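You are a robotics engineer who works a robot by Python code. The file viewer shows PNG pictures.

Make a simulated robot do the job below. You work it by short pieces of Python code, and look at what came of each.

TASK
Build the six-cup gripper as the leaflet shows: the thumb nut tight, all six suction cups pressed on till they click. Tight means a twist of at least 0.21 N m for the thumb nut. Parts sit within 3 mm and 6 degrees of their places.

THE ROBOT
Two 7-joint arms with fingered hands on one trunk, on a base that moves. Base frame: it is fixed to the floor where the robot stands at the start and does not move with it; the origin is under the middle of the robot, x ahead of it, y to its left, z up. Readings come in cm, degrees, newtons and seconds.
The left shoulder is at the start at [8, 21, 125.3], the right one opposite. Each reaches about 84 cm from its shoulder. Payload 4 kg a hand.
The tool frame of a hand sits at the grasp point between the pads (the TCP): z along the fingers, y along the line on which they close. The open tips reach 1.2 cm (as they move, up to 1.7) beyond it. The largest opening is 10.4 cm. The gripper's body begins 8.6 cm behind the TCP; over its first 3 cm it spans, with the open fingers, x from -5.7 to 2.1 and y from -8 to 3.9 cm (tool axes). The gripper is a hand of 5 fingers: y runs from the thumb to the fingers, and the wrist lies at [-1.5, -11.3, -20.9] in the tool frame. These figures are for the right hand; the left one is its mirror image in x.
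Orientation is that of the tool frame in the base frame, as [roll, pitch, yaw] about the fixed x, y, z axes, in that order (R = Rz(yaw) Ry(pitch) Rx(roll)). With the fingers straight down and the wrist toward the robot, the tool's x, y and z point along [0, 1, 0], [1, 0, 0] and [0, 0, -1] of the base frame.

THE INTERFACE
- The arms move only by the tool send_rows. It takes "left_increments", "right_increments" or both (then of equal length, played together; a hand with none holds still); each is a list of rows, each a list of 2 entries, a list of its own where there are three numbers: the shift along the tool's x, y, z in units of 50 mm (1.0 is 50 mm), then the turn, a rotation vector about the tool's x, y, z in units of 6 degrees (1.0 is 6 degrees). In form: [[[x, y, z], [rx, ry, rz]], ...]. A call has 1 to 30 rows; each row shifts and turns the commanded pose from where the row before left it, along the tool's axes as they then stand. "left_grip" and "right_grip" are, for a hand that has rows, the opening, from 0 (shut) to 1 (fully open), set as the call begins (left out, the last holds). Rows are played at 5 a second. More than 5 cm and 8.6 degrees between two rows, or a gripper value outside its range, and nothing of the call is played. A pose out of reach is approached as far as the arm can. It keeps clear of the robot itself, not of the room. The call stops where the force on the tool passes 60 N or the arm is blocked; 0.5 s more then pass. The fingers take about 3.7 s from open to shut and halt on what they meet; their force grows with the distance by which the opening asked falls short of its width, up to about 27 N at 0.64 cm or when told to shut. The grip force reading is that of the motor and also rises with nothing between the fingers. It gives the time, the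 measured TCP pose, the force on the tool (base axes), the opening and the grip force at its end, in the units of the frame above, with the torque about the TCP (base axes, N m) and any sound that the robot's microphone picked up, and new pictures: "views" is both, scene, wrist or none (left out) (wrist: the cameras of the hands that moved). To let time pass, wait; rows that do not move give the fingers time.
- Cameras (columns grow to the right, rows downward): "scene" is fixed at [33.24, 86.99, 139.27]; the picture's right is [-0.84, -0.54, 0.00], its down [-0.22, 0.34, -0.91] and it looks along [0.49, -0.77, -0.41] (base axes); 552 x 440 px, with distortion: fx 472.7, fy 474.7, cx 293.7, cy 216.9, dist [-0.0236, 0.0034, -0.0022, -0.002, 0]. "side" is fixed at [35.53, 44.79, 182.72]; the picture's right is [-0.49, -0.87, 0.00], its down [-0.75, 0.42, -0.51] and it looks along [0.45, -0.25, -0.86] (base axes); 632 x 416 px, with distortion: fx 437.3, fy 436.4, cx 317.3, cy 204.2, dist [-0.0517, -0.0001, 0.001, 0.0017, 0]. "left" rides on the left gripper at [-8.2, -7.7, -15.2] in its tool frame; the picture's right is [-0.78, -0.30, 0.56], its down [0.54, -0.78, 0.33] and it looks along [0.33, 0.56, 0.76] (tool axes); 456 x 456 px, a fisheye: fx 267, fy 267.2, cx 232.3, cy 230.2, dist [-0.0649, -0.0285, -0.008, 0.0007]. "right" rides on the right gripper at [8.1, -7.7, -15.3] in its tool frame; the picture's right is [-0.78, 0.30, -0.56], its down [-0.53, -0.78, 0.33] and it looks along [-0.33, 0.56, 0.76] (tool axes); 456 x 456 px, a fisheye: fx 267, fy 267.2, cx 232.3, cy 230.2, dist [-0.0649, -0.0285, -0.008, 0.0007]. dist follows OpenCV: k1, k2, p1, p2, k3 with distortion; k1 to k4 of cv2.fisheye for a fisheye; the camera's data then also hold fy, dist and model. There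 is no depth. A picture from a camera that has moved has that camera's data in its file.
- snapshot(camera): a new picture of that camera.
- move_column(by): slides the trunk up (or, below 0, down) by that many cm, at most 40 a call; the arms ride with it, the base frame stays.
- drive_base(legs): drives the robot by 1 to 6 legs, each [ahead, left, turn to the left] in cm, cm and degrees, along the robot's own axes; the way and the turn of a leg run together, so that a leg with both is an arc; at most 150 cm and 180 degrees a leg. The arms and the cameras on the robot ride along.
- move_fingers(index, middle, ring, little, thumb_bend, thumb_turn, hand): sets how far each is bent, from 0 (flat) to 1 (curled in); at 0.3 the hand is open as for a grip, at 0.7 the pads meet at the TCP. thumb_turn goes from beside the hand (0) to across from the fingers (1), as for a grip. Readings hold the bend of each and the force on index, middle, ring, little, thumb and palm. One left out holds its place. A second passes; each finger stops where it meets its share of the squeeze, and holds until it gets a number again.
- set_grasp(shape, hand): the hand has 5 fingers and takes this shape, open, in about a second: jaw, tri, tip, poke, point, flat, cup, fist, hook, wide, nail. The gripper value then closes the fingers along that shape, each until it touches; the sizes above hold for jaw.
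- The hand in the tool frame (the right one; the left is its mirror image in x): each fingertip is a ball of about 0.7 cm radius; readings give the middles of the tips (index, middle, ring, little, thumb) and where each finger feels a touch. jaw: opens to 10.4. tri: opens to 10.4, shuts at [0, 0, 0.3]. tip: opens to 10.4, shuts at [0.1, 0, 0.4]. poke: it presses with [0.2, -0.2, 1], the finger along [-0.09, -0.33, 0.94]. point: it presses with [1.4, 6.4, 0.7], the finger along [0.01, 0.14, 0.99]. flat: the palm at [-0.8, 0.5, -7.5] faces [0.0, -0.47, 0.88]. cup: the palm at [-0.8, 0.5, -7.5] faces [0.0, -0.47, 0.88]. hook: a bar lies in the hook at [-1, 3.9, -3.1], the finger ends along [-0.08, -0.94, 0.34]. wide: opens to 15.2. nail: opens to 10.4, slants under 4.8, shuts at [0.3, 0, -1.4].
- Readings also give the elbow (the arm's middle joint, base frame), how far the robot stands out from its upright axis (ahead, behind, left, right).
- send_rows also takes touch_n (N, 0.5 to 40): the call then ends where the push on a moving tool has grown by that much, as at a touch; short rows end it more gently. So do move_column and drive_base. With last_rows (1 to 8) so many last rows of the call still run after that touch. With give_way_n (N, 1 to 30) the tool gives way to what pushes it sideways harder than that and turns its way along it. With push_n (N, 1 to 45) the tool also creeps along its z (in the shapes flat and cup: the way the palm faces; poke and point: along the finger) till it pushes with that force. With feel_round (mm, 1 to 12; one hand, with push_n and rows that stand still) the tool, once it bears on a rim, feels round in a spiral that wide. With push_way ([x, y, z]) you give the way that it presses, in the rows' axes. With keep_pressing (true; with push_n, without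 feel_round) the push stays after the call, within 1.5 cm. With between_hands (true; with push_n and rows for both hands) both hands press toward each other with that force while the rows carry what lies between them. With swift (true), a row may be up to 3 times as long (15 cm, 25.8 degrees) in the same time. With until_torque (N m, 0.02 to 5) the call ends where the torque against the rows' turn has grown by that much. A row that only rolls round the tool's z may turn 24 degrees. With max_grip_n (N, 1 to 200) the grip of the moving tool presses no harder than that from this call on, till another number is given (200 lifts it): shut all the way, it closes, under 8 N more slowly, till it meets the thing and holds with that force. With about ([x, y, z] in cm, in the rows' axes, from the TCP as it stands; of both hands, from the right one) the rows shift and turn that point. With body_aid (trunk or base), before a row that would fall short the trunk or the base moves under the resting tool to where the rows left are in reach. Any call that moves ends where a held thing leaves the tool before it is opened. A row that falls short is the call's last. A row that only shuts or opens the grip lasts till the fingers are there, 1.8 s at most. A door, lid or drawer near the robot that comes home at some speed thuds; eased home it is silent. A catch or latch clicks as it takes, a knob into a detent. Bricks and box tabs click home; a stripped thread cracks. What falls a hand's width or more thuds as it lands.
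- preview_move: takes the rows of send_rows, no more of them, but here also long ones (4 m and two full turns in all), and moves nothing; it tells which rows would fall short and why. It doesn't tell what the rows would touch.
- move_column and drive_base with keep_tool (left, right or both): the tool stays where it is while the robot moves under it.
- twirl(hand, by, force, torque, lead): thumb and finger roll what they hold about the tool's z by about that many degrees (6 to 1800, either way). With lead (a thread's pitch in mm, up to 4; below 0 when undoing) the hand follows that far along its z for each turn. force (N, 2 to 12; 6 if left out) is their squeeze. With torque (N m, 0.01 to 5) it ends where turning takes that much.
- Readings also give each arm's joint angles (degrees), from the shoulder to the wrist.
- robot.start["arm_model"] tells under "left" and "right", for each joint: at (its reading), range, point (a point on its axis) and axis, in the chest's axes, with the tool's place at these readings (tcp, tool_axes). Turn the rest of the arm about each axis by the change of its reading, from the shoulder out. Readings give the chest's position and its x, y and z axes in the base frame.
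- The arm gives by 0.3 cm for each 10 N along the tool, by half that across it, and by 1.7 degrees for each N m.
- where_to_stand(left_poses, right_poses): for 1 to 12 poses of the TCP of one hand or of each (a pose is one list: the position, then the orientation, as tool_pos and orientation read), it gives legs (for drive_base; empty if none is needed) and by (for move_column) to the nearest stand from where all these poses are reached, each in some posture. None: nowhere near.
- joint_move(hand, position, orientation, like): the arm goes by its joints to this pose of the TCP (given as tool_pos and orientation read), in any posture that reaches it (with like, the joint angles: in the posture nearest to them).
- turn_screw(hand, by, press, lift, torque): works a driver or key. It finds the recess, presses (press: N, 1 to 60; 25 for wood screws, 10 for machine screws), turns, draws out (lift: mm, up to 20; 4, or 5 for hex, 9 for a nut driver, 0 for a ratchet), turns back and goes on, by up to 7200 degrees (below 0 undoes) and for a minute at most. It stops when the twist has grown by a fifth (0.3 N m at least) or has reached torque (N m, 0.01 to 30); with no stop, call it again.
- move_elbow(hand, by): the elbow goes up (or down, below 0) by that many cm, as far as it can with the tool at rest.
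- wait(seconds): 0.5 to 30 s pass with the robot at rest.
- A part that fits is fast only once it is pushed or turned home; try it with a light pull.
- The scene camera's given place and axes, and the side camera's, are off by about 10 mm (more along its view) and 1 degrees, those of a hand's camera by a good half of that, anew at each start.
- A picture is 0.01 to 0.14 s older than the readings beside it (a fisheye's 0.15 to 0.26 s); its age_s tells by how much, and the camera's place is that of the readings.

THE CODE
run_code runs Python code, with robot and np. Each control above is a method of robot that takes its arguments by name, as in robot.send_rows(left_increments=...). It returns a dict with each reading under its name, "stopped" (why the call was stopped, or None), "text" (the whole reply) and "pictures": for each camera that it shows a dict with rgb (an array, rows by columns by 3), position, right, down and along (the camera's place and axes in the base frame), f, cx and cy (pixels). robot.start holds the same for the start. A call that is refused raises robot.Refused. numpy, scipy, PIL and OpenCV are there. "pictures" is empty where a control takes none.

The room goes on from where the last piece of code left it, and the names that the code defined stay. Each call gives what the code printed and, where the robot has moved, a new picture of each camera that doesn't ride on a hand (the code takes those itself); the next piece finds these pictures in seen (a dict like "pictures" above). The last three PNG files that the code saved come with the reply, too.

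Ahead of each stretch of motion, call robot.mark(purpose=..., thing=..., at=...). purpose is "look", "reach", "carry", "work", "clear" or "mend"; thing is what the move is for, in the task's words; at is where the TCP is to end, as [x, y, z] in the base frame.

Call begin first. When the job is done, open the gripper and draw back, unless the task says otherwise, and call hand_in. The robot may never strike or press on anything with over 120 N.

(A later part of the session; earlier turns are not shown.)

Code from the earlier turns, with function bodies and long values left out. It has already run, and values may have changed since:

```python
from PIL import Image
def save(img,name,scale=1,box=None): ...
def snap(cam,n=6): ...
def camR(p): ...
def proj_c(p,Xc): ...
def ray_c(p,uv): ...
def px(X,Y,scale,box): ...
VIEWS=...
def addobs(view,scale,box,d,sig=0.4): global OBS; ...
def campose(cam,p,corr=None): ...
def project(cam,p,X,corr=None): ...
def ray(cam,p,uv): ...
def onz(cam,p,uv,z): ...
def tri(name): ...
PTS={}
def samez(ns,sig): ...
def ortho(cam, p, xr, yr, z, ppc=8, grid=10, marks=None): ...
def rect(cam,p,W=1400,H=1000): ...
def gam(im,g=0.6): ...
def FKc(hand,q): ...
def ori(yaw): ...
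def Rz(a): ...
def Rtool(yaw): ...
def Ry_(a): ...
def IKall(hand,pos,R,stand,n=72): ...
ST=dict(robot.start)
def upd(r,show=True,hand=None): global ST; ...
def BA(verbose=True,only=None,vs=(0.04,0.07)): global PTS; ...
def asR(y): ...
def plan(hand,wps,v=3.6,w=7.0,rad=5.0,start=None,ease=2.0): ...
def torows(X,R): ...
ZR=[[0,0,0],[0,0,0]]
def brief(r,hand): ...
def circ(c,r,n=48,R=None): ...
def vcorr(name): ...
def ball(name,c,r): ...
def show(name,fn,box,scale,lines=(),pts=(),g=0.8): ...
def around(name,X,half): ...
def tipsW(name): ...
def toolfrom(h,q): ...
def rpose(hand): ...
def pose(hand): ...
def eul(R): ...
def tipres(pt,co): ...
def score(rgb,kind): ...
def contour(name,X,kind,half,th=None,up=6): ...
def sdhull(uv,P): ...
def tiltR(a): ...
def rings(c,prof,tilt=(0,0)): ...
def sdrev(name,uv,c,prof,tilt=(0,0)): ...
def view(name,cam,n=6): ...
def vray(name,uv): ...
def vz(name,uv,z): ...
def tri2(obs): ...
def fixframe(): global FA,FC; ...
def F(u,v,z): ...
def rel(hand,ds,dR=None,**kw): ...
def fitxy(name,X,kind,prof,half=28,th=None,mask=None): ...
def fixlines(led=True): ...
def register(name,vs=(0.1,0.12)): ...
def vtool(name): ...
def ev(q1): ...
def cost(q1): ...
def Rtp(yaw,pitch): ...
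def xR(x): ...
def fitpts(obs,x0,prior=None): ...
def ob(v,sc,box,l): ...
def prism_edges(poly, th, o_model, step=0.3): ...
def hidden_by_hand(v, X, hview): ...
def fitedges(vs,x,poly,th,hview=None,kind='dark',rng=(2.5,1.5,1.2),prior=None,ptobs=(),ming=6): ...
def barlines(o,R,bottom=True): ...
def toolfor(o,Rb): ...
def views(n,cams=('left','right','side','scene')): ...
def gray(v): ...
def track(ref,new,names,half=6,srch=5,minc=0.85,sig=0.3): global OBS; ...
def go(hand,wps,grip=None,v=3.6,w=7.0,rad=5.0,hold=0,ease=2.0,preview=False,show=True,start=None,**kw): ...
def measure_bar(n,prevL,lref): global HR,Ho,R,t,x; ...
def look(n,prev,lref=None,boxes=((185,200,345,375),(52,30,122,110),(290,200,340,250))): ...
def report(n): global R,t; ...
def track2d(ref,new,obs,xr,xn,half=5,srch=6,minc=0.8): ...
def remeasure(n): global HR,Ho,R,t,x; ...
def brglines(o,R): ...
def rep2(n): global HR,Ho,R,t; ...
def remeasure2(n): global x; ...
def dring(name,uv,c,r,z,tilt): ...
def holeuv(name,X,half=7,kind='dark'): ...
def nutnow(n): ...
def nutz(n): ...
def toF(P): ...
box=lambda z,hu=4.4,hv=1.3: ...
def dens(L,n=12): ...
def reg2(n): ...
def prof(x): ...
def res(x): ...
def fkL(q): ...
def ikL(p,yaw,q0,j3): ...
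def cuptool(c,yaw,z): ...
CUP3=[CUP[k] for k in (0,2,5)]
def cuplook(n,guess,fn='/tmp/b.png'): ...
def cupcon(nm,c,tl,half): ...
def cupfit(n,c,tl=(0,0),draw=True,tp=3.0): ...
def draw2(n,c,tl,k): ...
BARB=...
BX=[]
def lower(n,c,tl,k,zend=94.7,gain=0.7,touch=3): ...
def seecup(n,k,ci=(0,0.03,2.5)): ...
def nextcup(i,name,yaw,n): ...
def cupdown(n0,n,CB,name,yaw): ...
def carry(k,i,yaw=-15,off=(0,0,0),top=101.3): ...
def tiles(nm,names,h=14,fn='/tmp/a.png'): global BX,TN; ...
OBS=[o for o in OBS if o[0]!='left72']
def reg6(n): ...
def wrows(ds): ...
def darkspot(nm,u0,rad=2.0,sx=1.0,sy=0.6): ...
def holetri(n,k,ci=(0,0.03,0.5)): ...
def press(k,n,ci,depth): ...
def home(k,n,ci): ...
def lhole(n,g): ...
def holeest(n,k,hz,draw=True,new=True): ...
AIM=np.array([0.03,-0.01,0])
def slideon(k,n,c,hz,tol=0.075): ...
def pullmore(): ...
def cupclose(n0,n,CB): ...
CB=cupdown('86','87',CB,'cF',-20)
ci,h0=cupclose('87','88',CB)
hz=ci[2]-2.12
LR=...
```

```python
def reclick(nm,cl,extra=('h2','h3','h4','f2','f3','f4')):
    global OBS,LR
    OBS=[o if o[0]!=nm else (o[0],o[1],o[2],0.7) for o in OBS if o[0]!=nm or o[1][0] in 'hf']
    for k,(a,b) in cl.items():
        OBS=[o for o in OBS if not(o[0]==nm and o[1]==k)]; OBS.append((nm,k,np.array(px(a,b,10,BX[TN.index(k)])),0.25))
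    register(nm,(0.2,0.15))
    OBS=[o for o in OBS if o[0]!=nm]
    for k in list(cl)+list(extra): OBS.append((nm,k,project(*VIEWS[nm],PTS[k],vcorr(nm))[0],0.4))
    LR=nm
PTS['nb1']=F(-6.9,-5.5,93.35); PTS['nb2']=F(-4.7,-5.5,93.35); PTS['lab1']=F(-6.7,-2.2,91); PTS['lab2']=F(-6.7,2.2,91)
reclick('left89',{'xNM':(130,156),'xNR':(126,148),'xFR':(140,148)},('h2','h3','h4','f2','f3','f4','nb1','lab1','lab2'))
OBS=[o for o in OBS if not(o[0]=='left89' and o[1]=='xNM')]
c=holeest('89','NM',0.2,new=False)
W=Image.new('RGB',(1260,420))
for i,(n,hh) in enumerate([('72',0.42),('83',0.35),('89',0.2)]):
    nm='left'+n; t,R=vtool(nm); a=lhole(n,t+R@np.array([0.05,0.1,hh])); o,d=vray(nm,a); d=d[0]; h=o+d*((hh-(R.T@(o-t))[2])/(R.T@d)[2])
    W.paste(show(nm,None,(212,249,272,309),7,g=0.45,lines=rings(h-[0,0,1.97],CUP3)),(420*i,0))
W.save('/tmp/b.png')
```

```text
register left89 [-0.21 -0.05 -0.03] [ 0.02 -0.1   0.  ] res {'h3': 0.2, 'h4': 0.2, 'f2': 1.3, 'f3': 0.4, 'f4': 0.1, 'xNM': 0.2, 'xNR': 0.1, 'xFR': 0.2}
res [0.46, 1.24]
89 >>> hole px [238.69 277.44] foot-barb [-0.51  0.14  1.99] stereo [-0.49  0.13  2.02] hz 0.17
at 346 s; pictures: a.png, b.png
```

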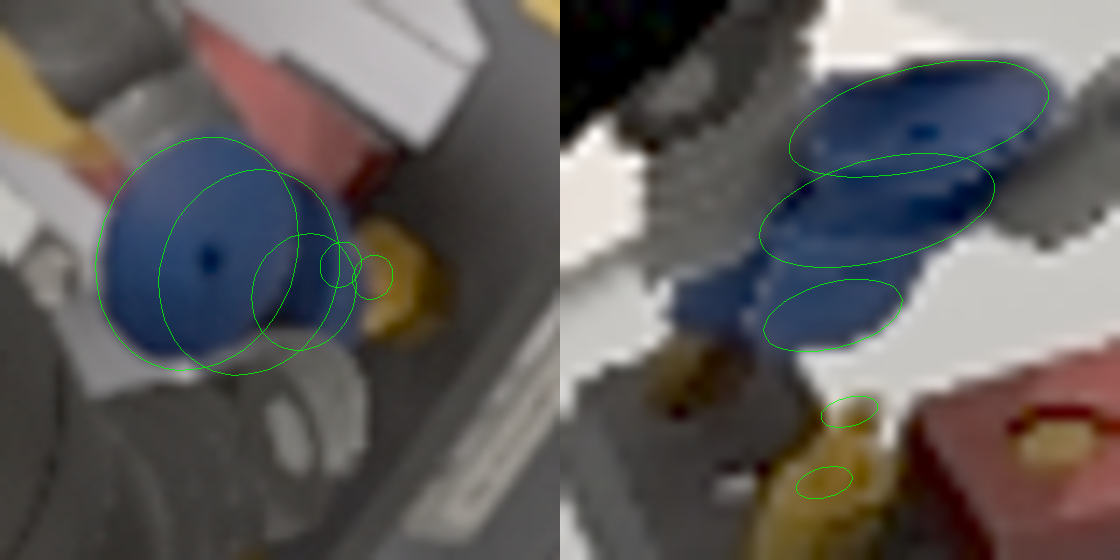

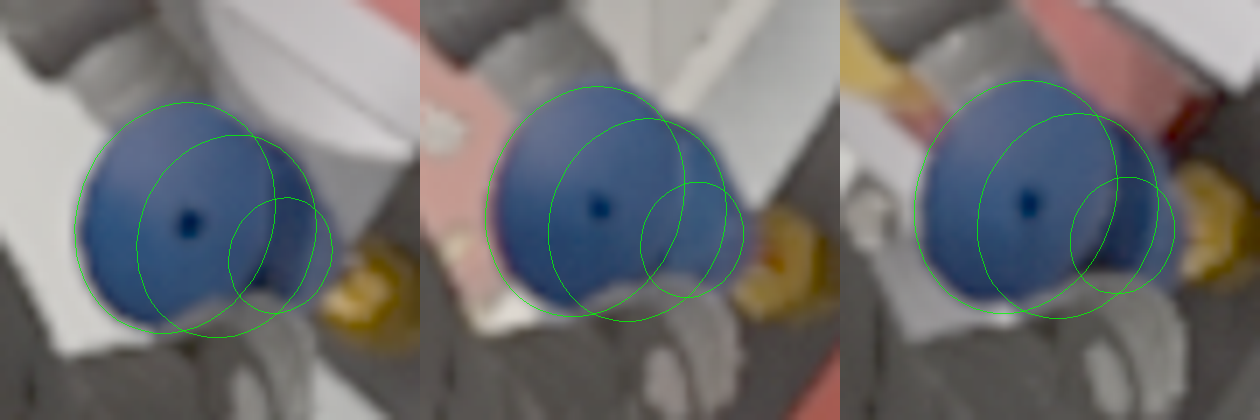

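```python
def slideon(k,n,c,hz,tol=0.075):
    for j in range(3):
        e=BARB[k]+AIM-c; gap=c[2]-BARB[k][2]-0.9
        if np.hypot(*e[:2])<tol and gap<0.55: break
        dz=-max(0.02,gap-(0.2 if np.hypot(*e[:2])<0.2 and gap<0.6 else 0.4))
        N=2 if dz<-0.4 else 1
        upd(robot.send_rows(left_increments=wrows([np.array((e[0]*0.85,e[1]*0.85,dz))/N]*N)+[ZR]*2),False)
        c=holeest(n+'abc'[j],k,hz)
    e=BARB[k]+AIM-c
    if np.hypot(*e[:2])>0.12: print('not centred',e); return c,False
    N=int(np.ceil((c[2]-BARB[k][2]+0.25)/0.2))
    r=upd(robot.send_rows(left_increments=wrows([(e[0]*0.6,e[1]*0.6,-0.1)]+[(0,0,-0.2)]*N),touch_n=4),False); brief(r,'left')
    c=holeest(n+'z',k,hz); return c,bool(c[2]-BARB[k][2]<0.45)
def home(k,n,hz,i):
    robot.mark(purpose='work',thing='suction cup %d'%i,at=cuptool(BARB[k],-15,96.8).round(1).tolist())
    r=upd(robot.send_rows(left_increments=[ZR]*6,push_n=16),False); brief(r,'left')
    if 'heard' not in r['text']: print('no click'); return False
    fz=ST['left_contact_force'][2]; up=(fz+3.5)*(0.063 if k[0]=='N' else 0.069)
    r=upd(robot.send_rows(left_increments=[[[0,0,-up*w/5],[0,0,0]] for w in (.35,.35,.2,.1)]+[ZR]*2),False); brief(r,'left')
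    ok=pullmore(); holeest(n+'h',k,hz); return ok
AIM=np.array([0.1,0.0,0]); hz=0.2
c,on=slideon('NM','90',c,hz)
if on: print(home('NM','91',hz,4))
```

```text
left90a tool [81.67  0.97 98.07] [-179.86   -0.06   74.78]
right90a tool [ 85.8  -28.08  97.9 ] [179.95   0.02 125.2 ]
register right90a [-0.12 -0.01 -0.05] [0.07 0.15 0.  ] res {'f2': 0.2, 'f3': 0.2, 'f4': 0.3, 'h4': 0.3, 'xFR': 0.1, 'nutT': 0.1}
register left90a [-0.17 -0.14 -0.03] [-0.01 -0.03 -0.11] res {'xNR': 0.1, 'xFR': 0.2, 'h2': 0.2, 'h3': 0.6, 'h4': 0.1, 'f2': 0.4, 'f3': 0.1, 'f4': 0.0, 'nb1': 0.0, 'lab1': 0.2, 'lab2': 0.1}
res [0.36, 0.95]
90a >>> hole px [238.69 277.44] foot-barb [0.06 0.1  1.32] stereo [0.11 0.12 1.28] hz 0.24
left90b tool [81.6   0.82 97.76] [-179.93    0.09   74.75]
right90b tool [ 85.8  -28.08  97.89] [179.95   0.02 125.2 ]
register right90b [-0.16 -0.01 -0.07] [0.09 0.2  0.02] res {'f2': 0.2, 'f3': 0.2, 'f4': 0.4, 'h4': 0.3, 'xFR': 0.0, 'nutT': 0.2}
register left90b [-0.07 -0.03  0.  ] [-0.04 -0.11 -0.07] res {'xNR': 0.2, 'xFR': 0.4, 'h2': 0.3, 'h3': 0.2, 'h4': 0.3, 'f2': 0.3, 'f3': 0.1, 'f4': 0.1, 'nb1': 0.0, 'lab1': 0.2, 'lab2': 0.3}
res [0.18, 0.49]
90b >>> hole px [238.56 277.44] foot-barb [0.1  0.09 1.05] stereo [0.14 0.11 1.02] hz 0.23
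left90c tool [81.67  0.84 97.78] [-179.84   -0.02   74.82]
right90c tool [ 85.8  -28.08  97.89] [179.95   0.02 125.2 ]
register right90c [-0.15 -0.   -0.07] [0.09 0.2  0.01] res {'f2': 0.2, 'f3': 0.1, 'f4': 0.4, 'h4': 0.3, 'xFR': 0.0, 'nutT': 0.2}
register left90c [-0.2  -0.2  -0.04] [ 0.05 -0.07 -0.05] res {'xNR': 0.1, 'xFR': 0.3, 'h2': 0.2, 'h3': 0.3, 'h4': 0.2, 'f2': 0.3, 'f3': 0.2, 'f4': 0.2, 'nb1': 0.2, 'lab1': 0.1, 'lab2': 0.2}
res [0.28, 0.75]
90c >>> hole px [238.69 277.44] foot-barb [ 0.05 -0.1   1.04] stereo [ 0.05 -0.1   1.07] hz 0.17
time: 351.4
left_tool_pos: [81.75, 0.83, 96.81]
left_orientation: [-179.9, 0.1, 74.7]
left_contact_force: [-0.9, -1.3, 1.7]
left_wrist_torque: [-0.04, -0.03, -0.03]
left_width: 1.95
left_grasp_force: 17.7
left_finger forces: [16.5, 0.0, 0.0, 0.0, 16.8, 0.0]
left_touch: [[-0.28, 1.27, 0.36], -, -, -, [-0.23, -1.24, 0.27]]
left_joint angles: [-37.9, 35.5, -9.2, 88.1, -13.0, -90.8, 27.6]
left joints allow a turn about the tool's z of: [150.0, -110.0]
stopped in row 8 (left hand): the force on the tool changed by as much as was asked; the commanded pose now lies on the row's line, as far along as the tool got
index [-0.39  1.68  0.36] thumb [-0.33 -1.67  0.27] mid [-0.36  0.01  0.32]
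left90z tool [81.84  0.86 96.8 ] [-179.94    0.12   74.7 ]
right90z tool [ 85.8  -28.09  97.89] [179.95   0.01 125.2 ]
register right90z [-0.09 -0.02 -0.08] [0.08 0.11 0.01] res {'f2': 0.1, 'f3': 0.2, 'f4': 0.3, 'h4': 0.3, 'xFR': 0.1}
register left90z [-0.23 -0.17  0.05] [-0.05 -0.07 -0.12] res {'xNR': 0.1, 'xFR': 0.5, 'h2': 0.1, 'h3': 0.1, 'h4': 0.2, 'f2': 0.1, 'f3': 0.3, 'f4': 0.1, 'nb1': 0.2, 'lab1': 0.2, 'lab2': 0.7}
res [0.37, 0.98]
90z >>> hole px [238.31 277.69] foot-barb [0.17 0.   0.14] stereo [0.21 0.02 0.11] hz 0.22
time: 352.8
left_tool_pos: [81.77, 0.75, 96.54]
left_orientation: [179.3, 0.3, 74.5]
left_contact_force: [-2.5, 0.6, 17.0]
left_mean force: [-2.0, -1.01, 11.0]
left_wrist_torque: [-0.04, 0.01, -0.02]
left_width: 2.05
left_grasp_force: 17.7
left_finger forces: [17.2, 0.0, 0.0, 0.1, 20.1, 0.0]
left_touch: [[-0.26, 1.16, 0.33], -, -, -, [-0.17, -1.34, 0.29]]
left_joint angles: [-37.8, 34.8, -9.2, 87.9, -13.1, -89.2, 27.9]
left joints allow a turn about the tool's z of: [150.0, -110.0]
heard: snap
index [-0.34  1.5   0.32] thumb [-0.27 -1.78  0.34] mid [-0.31 -0.14  0.33]
time: 354.2
left_tool_pos: [81.82, 0.76, 96.65]
left_orientation: [-180.0, 0.1, 74.4]
left_contact_force: [0.1, -6.1, -2.3]
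left_mean force: [-0.7, -3.9, -1.32]
left_wrist_torque: [-0.04, -0.1, -0.02]
left_width: 2.01
left_grasp_force: 17.8
left_finger forces: [16.4, 0.0, 0.1, 0.1, 15.1, 0.1]
left_touch: [[-0.31, 1.06, 0.29], -, -, -, [-0.34, -1.3, 0.33]]
left_joint angles: [-37.7, 35.2, -9.1, 88.2, -12.7, -90.5, 27.4]
left joints allow a turn about the tool's z of: [150.0, -110.0]
index [-0.27  1.55  0.38] thumb [-0.27 -1.78  0.34] mid [-0.27 -0.11  0.36]
[81.84, 0.75, 96.67] [-0.65, -3.98, -3.93] [-1.0, -4.4, -5.0] None
left91h tool [81.82  0.92 96.63] [-179.69    0.02   74.51]
right91h tool [ 85.82 -28.12  97.88] [179.95  -0.01 125.19]
register right91h [-0.14 -0.01 -0.04] [0.07 0.13 0.02] res {'f2': 0.2, 'f3': 0.2, 'f4': 0.3, 'h4': 0.2, 'xFR': 0.2}
register left91h [-0.2  -0.17  0.05] [ 0.04 -0.05 -0.12] res {'xNR': 0.2, 'xFR': 0.9, 'h2': 0.2, 'h3': 0.1, 'h4': 0.2, 'f2': 0.3, 'f3': 0.2, 'f4': 0.1, 'nb1': 0.2, 'lab1': 0.3, 'lab2': 0.4}
res [0.19, 0.49]
91h >>> hole px [240.19 278.06] foot-barb [ 0.06 -0.06 -0.03] stereo [ 0.09 -0.05 -0.05] hz 0.22
True
at 355 s; pictures: scene, side, a.png
```

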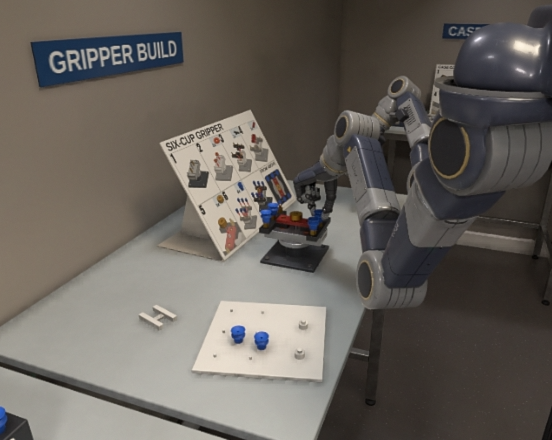

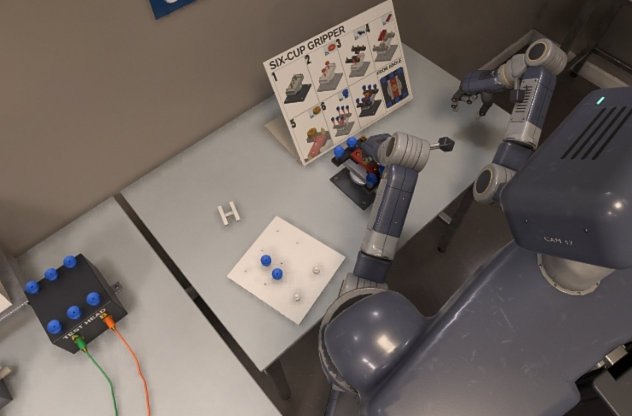

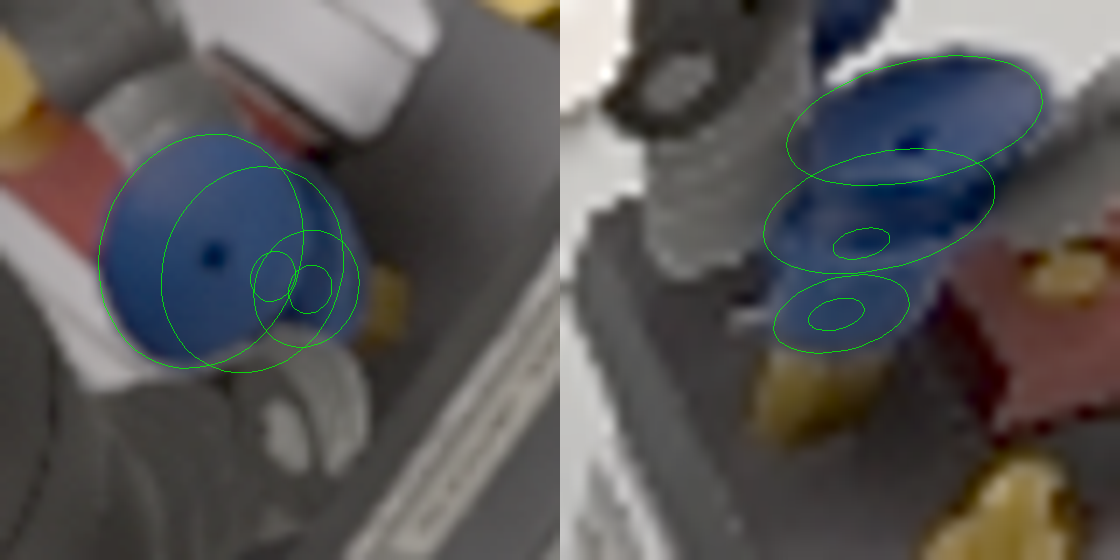

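```python
CB=nextcup(5,'cC',-35,'92')
show('left92','/tmp/a.png',(130,0,400,390),2.5,lines=rings(CB,CUP3),g=0.7)
```

```text
width 3.82 [0.0, 0.0, 0.0, 0.2, 0.0, 0.0] None
time: 361.1
left_tool_pos: [78.05, 35.04, 90.85]
left_orientation: [179.8, 0.3, 55.3]
left_contact_force: [0.1, 0.5, 0.0]
left_wrist_torque: [-0.01, -0.01, -0.03]
left_width: 3.82
left_grasp_force: 0.0
left_finger forces: [0.0, 0.0, 0.0, 0.1, 0.0, 0.1]
left_joint angles: [6.6, 9.9, 14.9, 109.4, 28.1, -95.8, -47.8]
left joints allow a turn about the tool's z of: [180.0, -250.0]
index [-0.06  2.54  0.27] thumb [-0.01 -2.72  0.28] mid [-0.03 -0.09  0.28]
left92 tool [77.88 35.11 90.91] [179.85   0.29  55.42]
fit [77.59 35.04 -0.12] mad 0.11236179715261407
cup foot in tool [-0.19 -0.21  5.44]
at 361 s; pictures: scene, side, b.png, a.png
```

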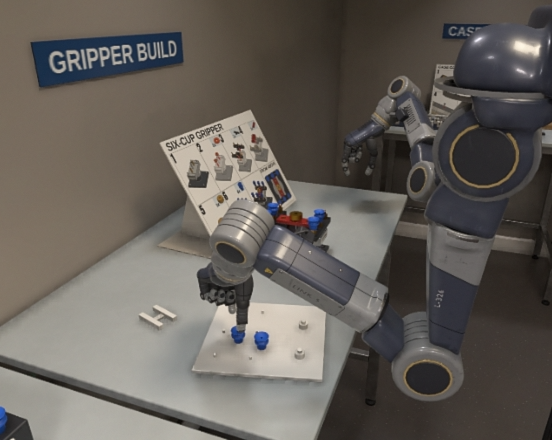

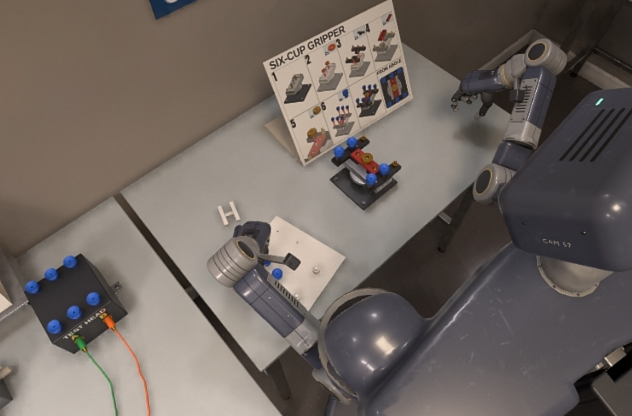

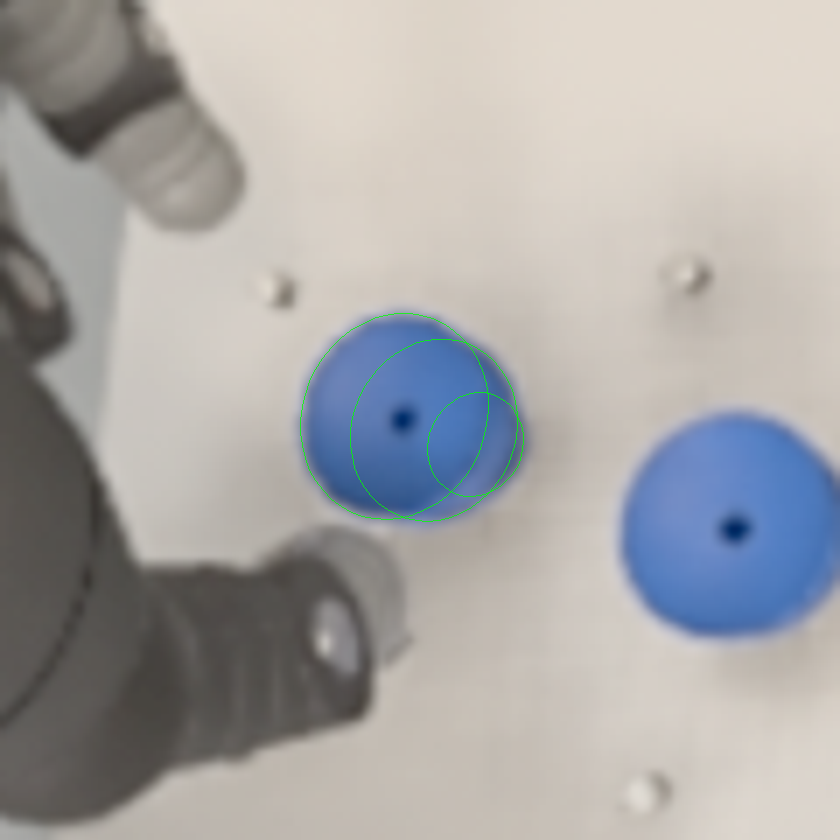

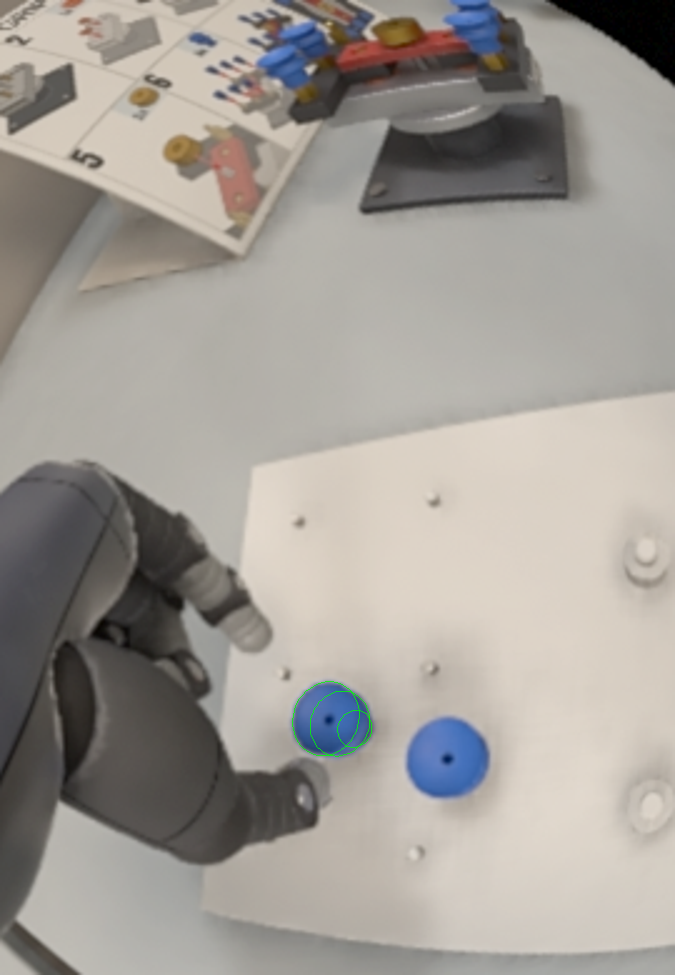

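```python
CB=cupdown('92','93',CB,'cC',-35)
ci,h0=cupclose('93','94',CB); hz=ci[2]-2.12
if min(ST['left_finger forces'][0],ST['left_finger forces'][4])>8 and abs(ci[0])<0.3:
    r=carry('FR',5,off=np.array((0.25,0.2,-0.1))-Rtool(-15)@[ci[0],ci[1],0]); LR='left83'
    print('hole px on tray',h0); c=holeest('95','FR',hz)
    tiles('left95',['xFR','xNR','nutT','h4','f4','poN','f3','h3'],fn='/tmp/c.png')
```

```text
time: 362.9
left_tool_pos: [77.63, 34.93, 87.71]
left_orientation: [-179.9, -0.4, 54.7]
left_contact_force: [1.3, -0.3, 0.0]
left_wrist_torque: [-0.01, 0.0, -0.01]
left_width: 3.82
left_grasp_force: 0.0
left_finger forces: [0.0, 0.0, 0.1, 0.1, 0.1, 0.0]
left_joint angles: [6.1, 5.8, 14.5, 107.2, 28.2, -89.8, -50.4]
left joints allow a turn about the tool's z of: [180.0, -250.0]
index [-0.06  2.54  0.27] thumb [-0.01 -2.72  0.28] mid [-0.03 -0.09  0.28]
left93 tool [77.64 34.95 87.76] [-179.92   -0.5    54.94]
fit [77.81 35.01 -0.01] mad 0.18369371801425416
cup foot in tool [0.13 0.1  2.29]
time: 365.4
left_tool_pos: [77.62, 34.93, 87.73]
left_orientation: [-179.9, -0.4, 54.7]
left_contact_force: [-0.4, 0.0, 1.0]
left_mean force: [-0.01, 0.1, 0.17]
left_wrist_torque: [-0.01, 0.0, -0.01]
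left_width: 1.88
left_grasp_force: 18.5
left_finger forces: [16.7, 0.0, 0.1, 0.0, 16.7, 0.0]
left_touch: [[-0.03, 1.21, 0.45], -, -, -, [0.04, -1.12, 0.35]]
left_joint angles: [6.1, 5.8, 14.5, 107.3, 28.2, -89.8, -50.4]
left joints allow a turn about the tool's z of: [180.0, -250.0]
index [0.01 1.68 0.36] thumb [ 0.03 -1.64  0.29] mid [0.02 0.02 0.32]
left94 tool [77.63 34.95 87.77] [-179.93   -0.51   54.96]
fit [77.95 35.13  0.1 ] mad 0.16675687903076775
cup foot in tool [0.31 0.16 2.31]
at 365 s; pictures: scene, side, b.png
```

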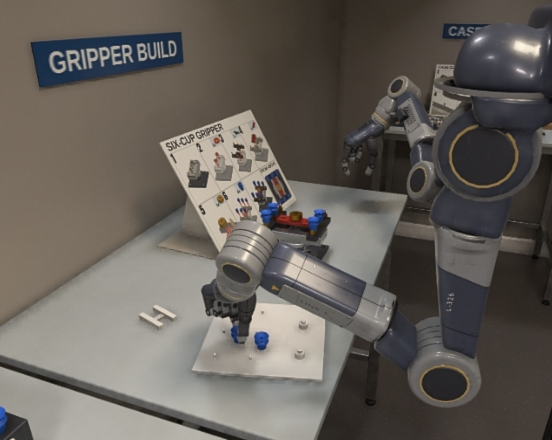

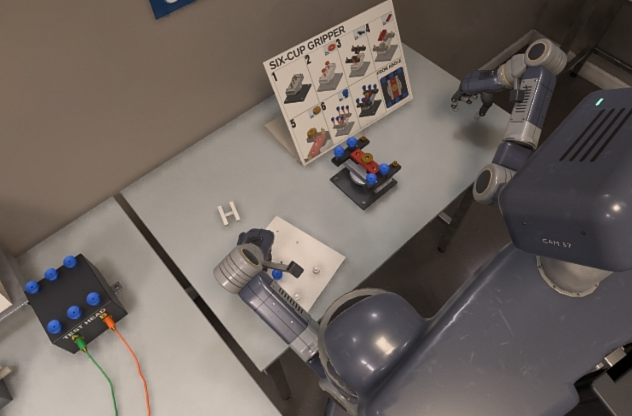

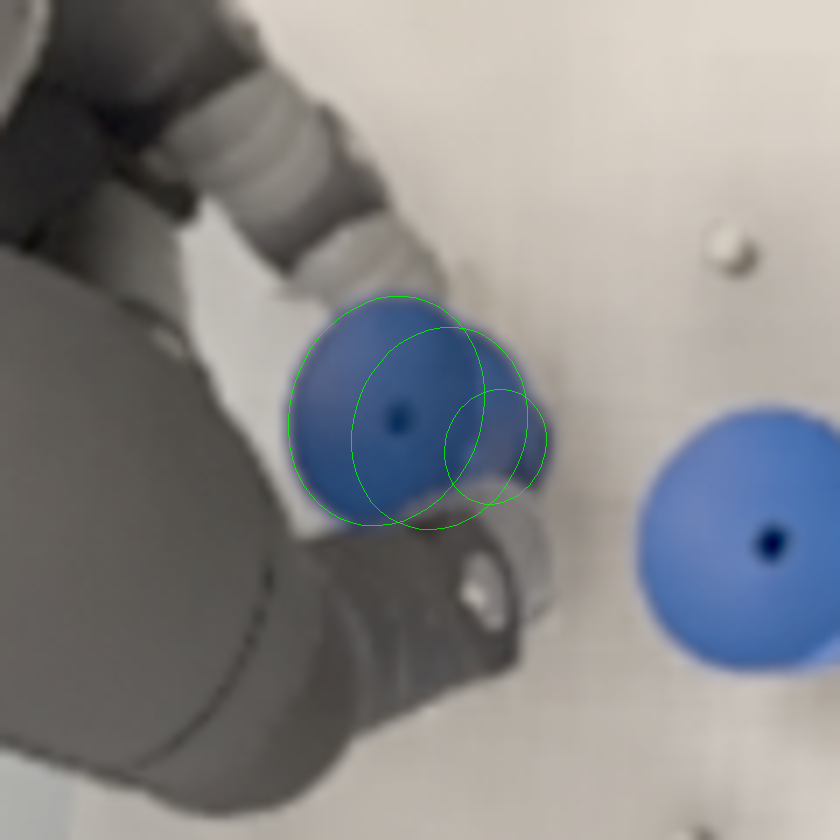

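```python
PIN=np.array([0.15,0.0,0])
def offs(base): return np.array(base)-Rtool(-15)@np.r_[(ci-PIN)[:2],0]
r=carry('FR',5,off=offs((0.3,0.22,-0.15))); LR='left83'
print('hole px on tray',h0); c=holeest('95','FR',hz)
tiles('left95',['xFR','xNR','nutT','h4','f4','poN','f3','h3'],fn='/tmp/c.png')
```

```text
time: 369.7
left_tool_pos: [93.39, -1.42, 98.63]
left_orientation: [179.9, 0.3, 74.6]
left_contact_force: [-0.2, -0.4, -0.3]
left_mean force: [-0.01, -0.35, 0.17]
left_wrist_torque: [-0.03, 0.04, -0.01]
left_width: 1.88
left_grasp_force: 18.0
left_finger forces: [16.5, 0.0, 0.0, 0.1, 16.5, 0.0]
left_touch: [[0.01, 1.2, 0.43], -, -, -, [0.06, -1.18, 0.33]]
left_joint angles: [-34.1, 53.7, -5.6, 59.6, -9.5, -78.5, 22.5]
left joints allow a turn about the tool's z of: [80.0, -60.0]
index [0.01 1.68 0.36] thumb [ 0.03 -1.64  0.29] mid [0.02 0.02 0.32]
hole px on tray [234.44 280.31]
left95 tool [93.34 -1.42 98.46] [179.93   0.27  74.79]
right95 tool [ 85.81 -28.09  97.88] [179.96   0.01 125.19]
register right95 [-0.07  0.01 -0.04] [ 0.07  0.05 -0.05] res {'f2': 0.2, 'f3': 0.1, 'f4': 0.3, 'h4': 0.3, 't1': 0.1, 'xFR': 0.3, 'nutT': 0.2}
register left95 [-0.49  0.22 -0.68] [ 0.15 -0.07  0.27] res {'f1': 4.7, 'pinF': 1.1}
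res [0.39, 0.92]
95 >>> hole px [234.56 280.31] foot-barb [-0.41  0.21  1.1 ] stereo [-0.4   0.25  1.02] hz 0.27
at 370 s; pictures: scene, side, a.png, c.png
```

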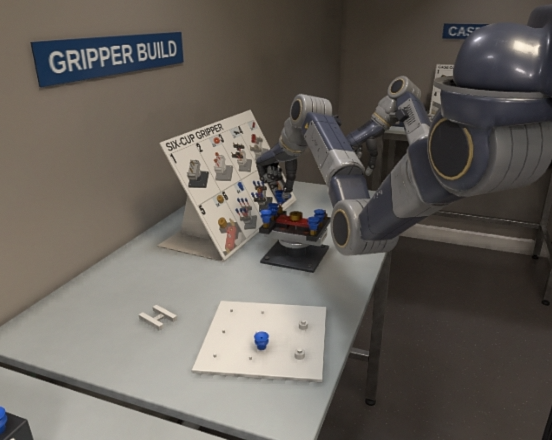

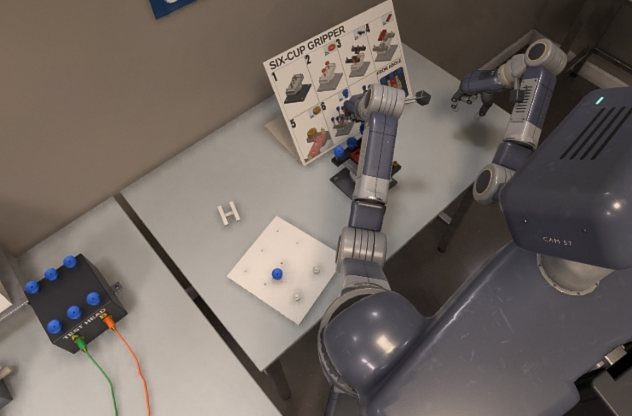

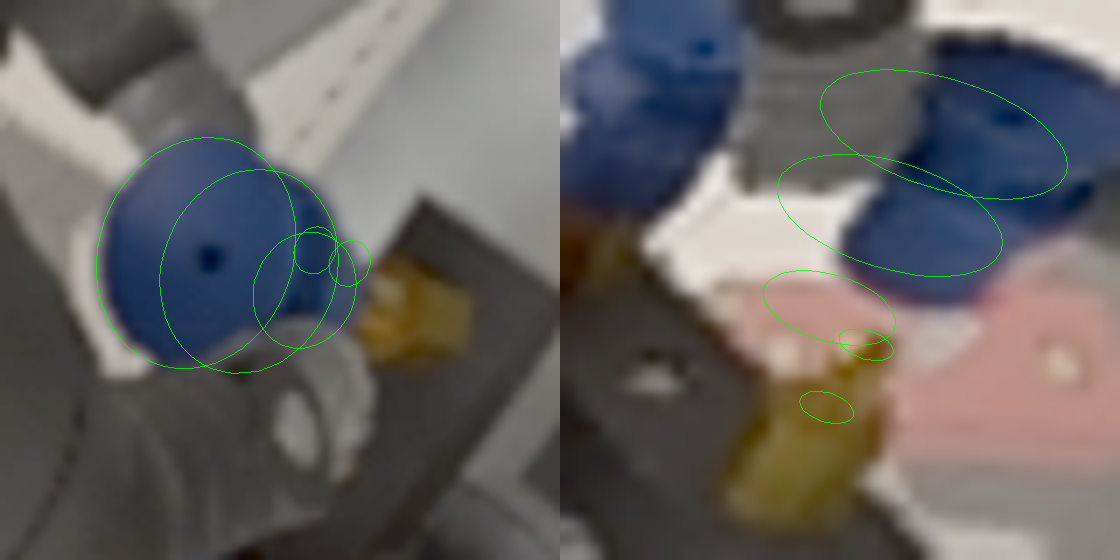

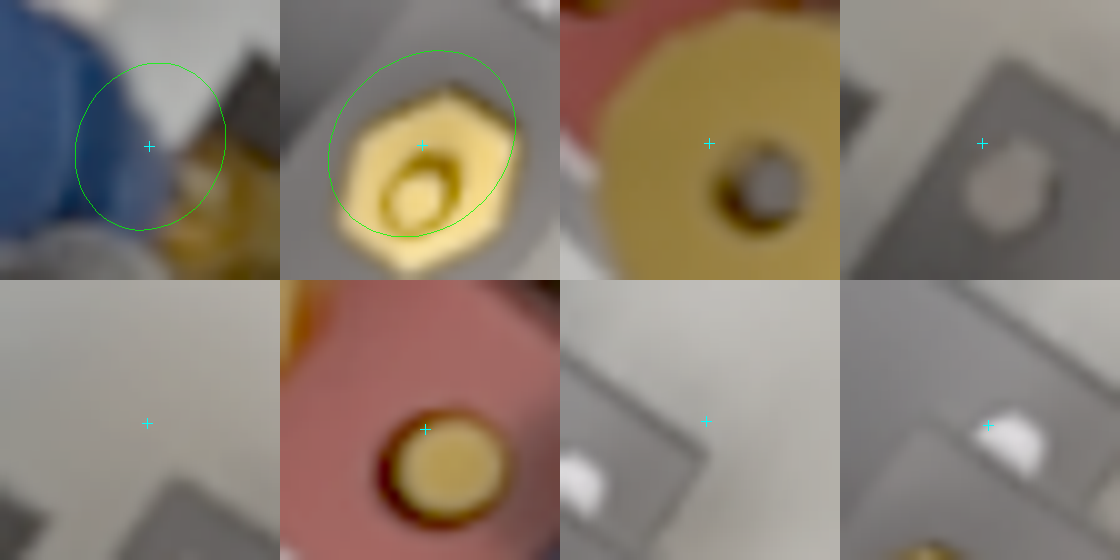

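```python
OBS=[o for o in OBS if o[0]!='left95']
for k,(a,b,sg) in {'xNR':(147,181,.25),'nutT':(197,188,.3),'h4':(168,187,.6),'f4':(178,193,.8),'f3':(151,178,.8),'poN':(170,184,.5)}.items(): OBS.append(('left95',k,np.array(px(a,b,10,BX[TN.index(k)])),sg))
register('left95',(0.2,0.15)); c=holeest('95','FR',hz,new=False)
tiles('left95',['xFR','xNR','nutT','pinF'],fn='/tmp/c.png')
```

```text
register left95 [-0.09 -0.02  0.16] [0.04 0.   0.12] res {'xNR': 0.5, 'nutT': 0.5, 'h4': 0.3, 'f4': 0.6, 'f3': 0.7, 'poN': 0.8}
res [0.03, 0.08]
95 >>> hole px [234.56 280.31] foot-barb [-0.06 -0.03  1.92] stereo [0.   0.   1.82] hz 0.29
at 370 s; pictures: a.png, c.png
```

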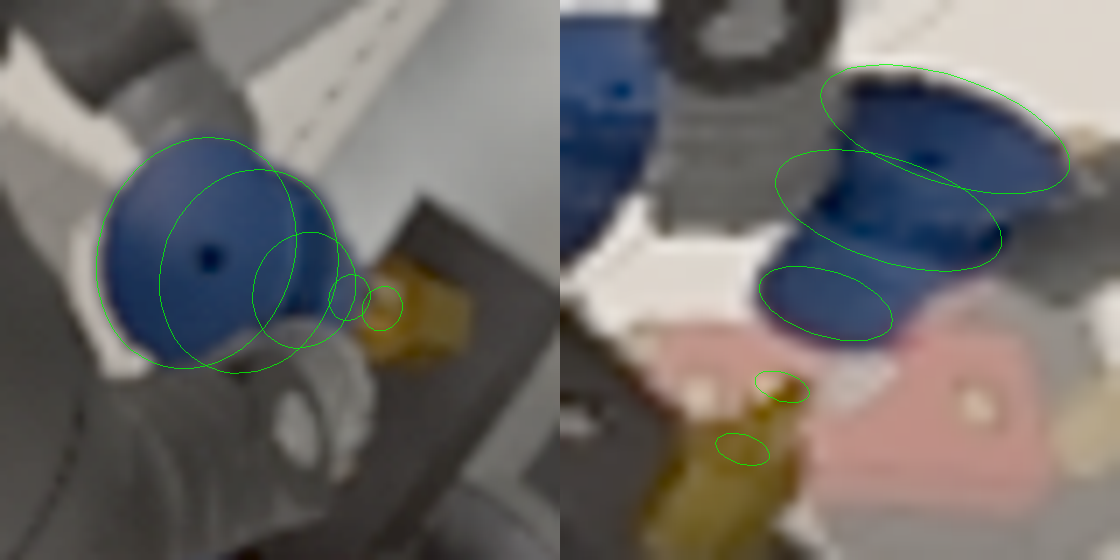

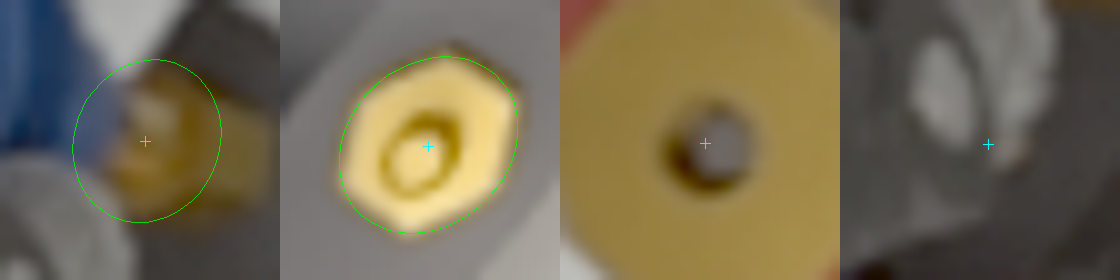

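```python
PTS['fb1']=F(6.7,-5.5,93.35); PTS['fb2']=F(3.9,-5.5,93.35); PTS['bc']=F(4.22,-1.42,94.1)
OBS=[o for o in OBS if o[0]!='left95']
for k in ['xNR','nutT','h4','f4','f3','poN','poF','fb1','fb2','bc']: OBS.append(('left95',k,project(*VIEWS['left95'],PTS[k],vcorr('left95'))[0],0.4))
LR='left95'; AIM=np.array([0.04,-0.01,0]); hz=0.27
c,on=slideon('FR','96',c,hz,tol=0.09)
if on: print(home('FR','97',hz,5))
```

```text
left96a tool [93.42 -1.44 98.02] [179.94   0.25  74.76]
right96a tool [ 85.8  -28.08  97.9 ] [179.95   0.03 125.2 ]
register right96a [-0.09  0.01 -0.04] [ 0.05  0.09 -0.04] res {'f2': 0.3, 'f3': 0.2, 'f4': 0.3, 'h4': 0.4, 't1': 0.1, 'nutT': 0.1}
register left96a [-0.16  0.01  0.01] [-0.03  0.04 -0.02] res {'xNR': 0.2, 'h4': 0.3, 'f4': 0.1, 'f3': 0.2, 'poN': 0.1, 'poF': 0.2, 'fb1': 0.4, 'fb2': 0.3, 'bc': 0.3}
res [0.18, 0.43]
96a >>> hole px [234.56 280.31] foot-barb [-0.03  0.01  1.23] stereo [-0.06 -0.02  1.31] hz 0.2
time: 372.9
left_tool_pos: [93.42, -1.53, 96.85]
left_orientation: [179.9, 0.3, 74.6]
left_contact_force: [0.5, -1.3, 1.3]
left_wrist_torque: [-0.01, -0.01, 0.01]
left_width: 1.86
left_grasp_force: 17.9
left_finger forces: [17.4, 0.0, 0.0, 0.0, 16.9, 0.1]
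left_touch: [[-0.03, 1.12, 0.32], -, -, -, [0.02, -1.21, 0.33]]
left_joint angles: [-34.0, 52.3, -5.6, 58.6, -9.6, -76.1, 22.9]
left joints allow a turn about the tool's z of: [80.0, -60.0]
stopped in row 9 (left hand): the force on the tool changed by as much as was asked; the commanded pose now lies on the row's line, as far along as the tool got
index [-0.06  1.6   0.41] thumb [ 0.03 -1.64  0.29] mid [-0.01 -0.02  0.35]
left96z tool [93.52 -1.41 96.78] [179.86   0.29  74.72]
right96z tool [ 85.8  -28.1   97.89] [179.95   0.02 125.19]
register right96z [-0.09  0.   -0.06] [0.01 0.09 0.02] res {'f2': 0.3, 'f3': 0.2, 'f4': 0.3, 'h4': 0.3, 't1': 0.1, 'nutT': 0.1}
register left96z [-0.13 -0.07  0.05] [-0.04 -0.01  0.06] res {'xNR': 0.1, 'nutT': 0.7, 'h4': 0.2, 'f4': 0.1, 'f3': 0.1, 'poN': 0.2, 'poF': 0.1, 'fb2': 0.8, 'bc': 1.4}
res [0.25, 0.58]
96z >>> hole px [234.69 280.31] foot-barb [ 0.09 -0.02  0.04] stereo [ 0.04 -0.07  0.16] hz 0.15
time: 374.4
left_tool_pos: [93.52, -1.46, 96.57]
left_orientation: [179.3, 0.4, 74.7]
left_contact_force: [-2.5, 1.3, 15.8]
left_mean force: [-1.86, -0.1, 11.52]
left_wrist_torque: [0.02, 0.1, -0.01]
left_width: 1.97
left_grasp_force: 17.6
left_finger forces: [18.0, 0.1, 0.0, 0.1, 21.0, 0.1]
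left_touch: [[0.07, 1.08, 0.37], -, -, -, [0.01, -1.17, 0.28]]
left_joint angles: [-34.0, 52.0, -5.7, 57.9, -9.7, -74.7, 23.3]
left joints allow a turn about the tool's z of: [80.0, -60.0]
heard: snap
index [-0.2   1.42  0.35] thumb [-0.03 -1.76  0.26] mid [-0.12 -0.17  0.3 ]
time: 375.6
left_tool_pos: [93.48, -1.39, 96.73]
left_orientation: [180.0, 0.1, 74.8]
left_contact_force: [-1.3, 2.9, -0.5]
left_mean force: [-1.28, 2.27, -0.58]
left_wrist_torque: [0.04, -0.04, 0.02]
left_width: 1.87
left_grasp_force: 17.8
left_finger forces: [14.9, 0.0, 0.0, 0.1, 16.7, 0.1]
left_touch: [[-0.28, 1.24, 0.36], -, -, -, [-0.21, -1.21, 0.33]]
left_joint angles: [-34.0, 52.4, -5.7, 58.1, -9.7, -76.1, 23.1]
left joints allow a turn about the tool's z of: [80.0, -60.0]
index [-0.31  1.53  0.35] thumb [-0.19 -1.76  0.24] mid [-0.25 -0.11  0.29]
[93.49, -1.37, 96.77] [-1.48, 1.6, -2.95] [-2.2, 2.0, -3.6] None
left97h tool [93.57 -1.19 96.73] [-179.89    0.19   74.85]
right97h tool [ 85.81 -28.08  97.91] [179.96   0.02 125.19]
register right97h [-0.09  0.   -0.05] [ 0.04  0.09 -0.03] res {'f2': 0.2, 'f3': 0.2, 'f4': 0.3, 'h4': 0.4, 't1': 0.0, 'nutT': 0.1}
register left97h [-0.15 -0.18  0.05] [ 0.02 -0.03  0.06] res {'xNR': 0.2, 'nutT': 0.6, 'h4': 0.2, 'f4': 0.2, 'f3': 0.2, 'poN': 0.1, 'poF': 0.1, 'fb2': 0.7, 'bc': 1.3}
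res [0.0, 0.0]
97h >>> hole px [237.06 279.56] foot-barb [ 0.04 -0.11 -0.  ] stereo [ 0.   -0.13  0.06] hz 0.21
True
at 376 s; pictures: scene, side, a.png
```

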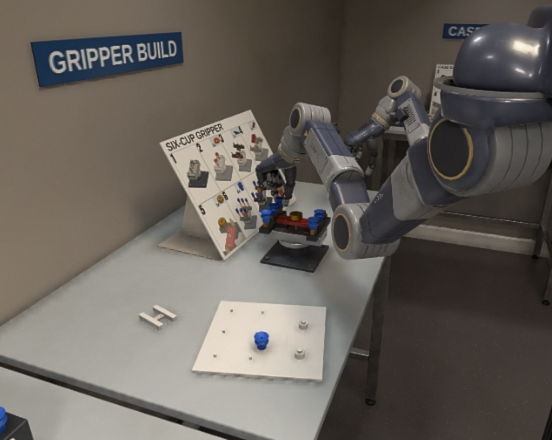

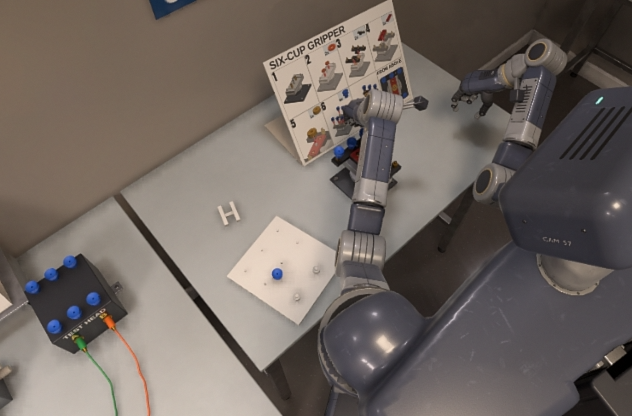

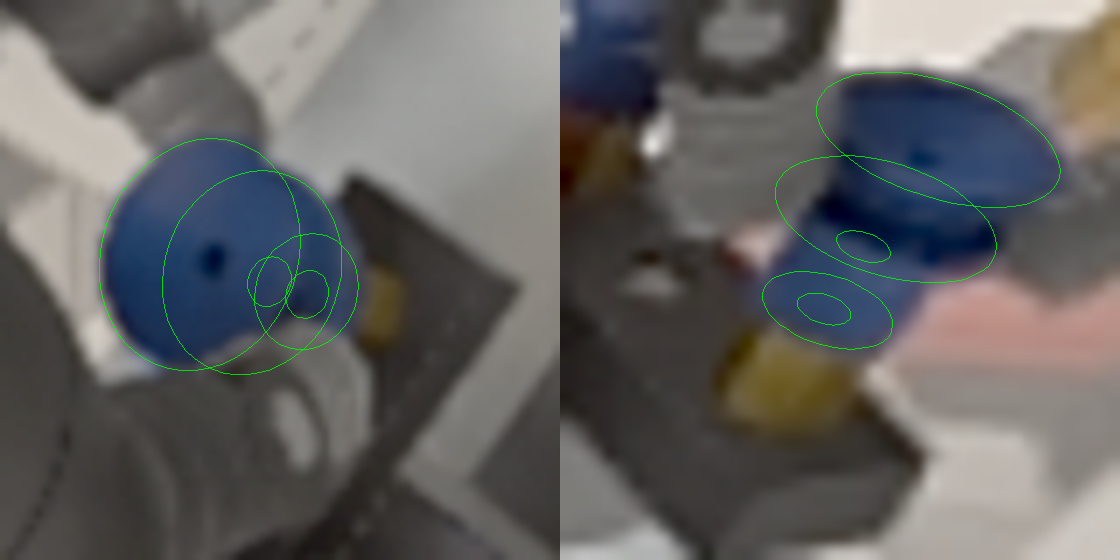

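```python
CB=nextcup(6,'cE',-25,'98')
```

```text
width 3.85 [0.1, 0.0, 0.1, 0.0, 0.1, 0.1] None
time: 383.2
left_tool_pos: [73.26, 34.04, 90.74]
left_orientation: [179.8, -0.2, 64.9]
left_contact_force: [-0.2, 0.0, 0.2]
left_wrist_torque: [-0.02, 0.0, 0.01]
left_width: 3.83
left_grasp_force: 0.1
left_finger forces: [0.0, 0.0, 0.0, 0.1, 0.1, 0.0]
left_joint angles: [3.3, -2.9, 15.0, 121.4, 25.1, -89.5, -36.9]
left joints allow a turn about the tool's z of: [40.0, -100.0]
index [-0.01  2.62  0.5 ] thumb [ 0.03 -2.74  0.38] mid [ 0.01 -0.06  0.44]
left98 tool [73.49 34.02 90.69] [179.91  -0.17  64.93]
fit [73.58 34.26  0.12] mad 0.15272087555984154
cup foot in tool [ 0.24 -0.03  5.22]
at 383 s; pictures: scene, side, b.png
```

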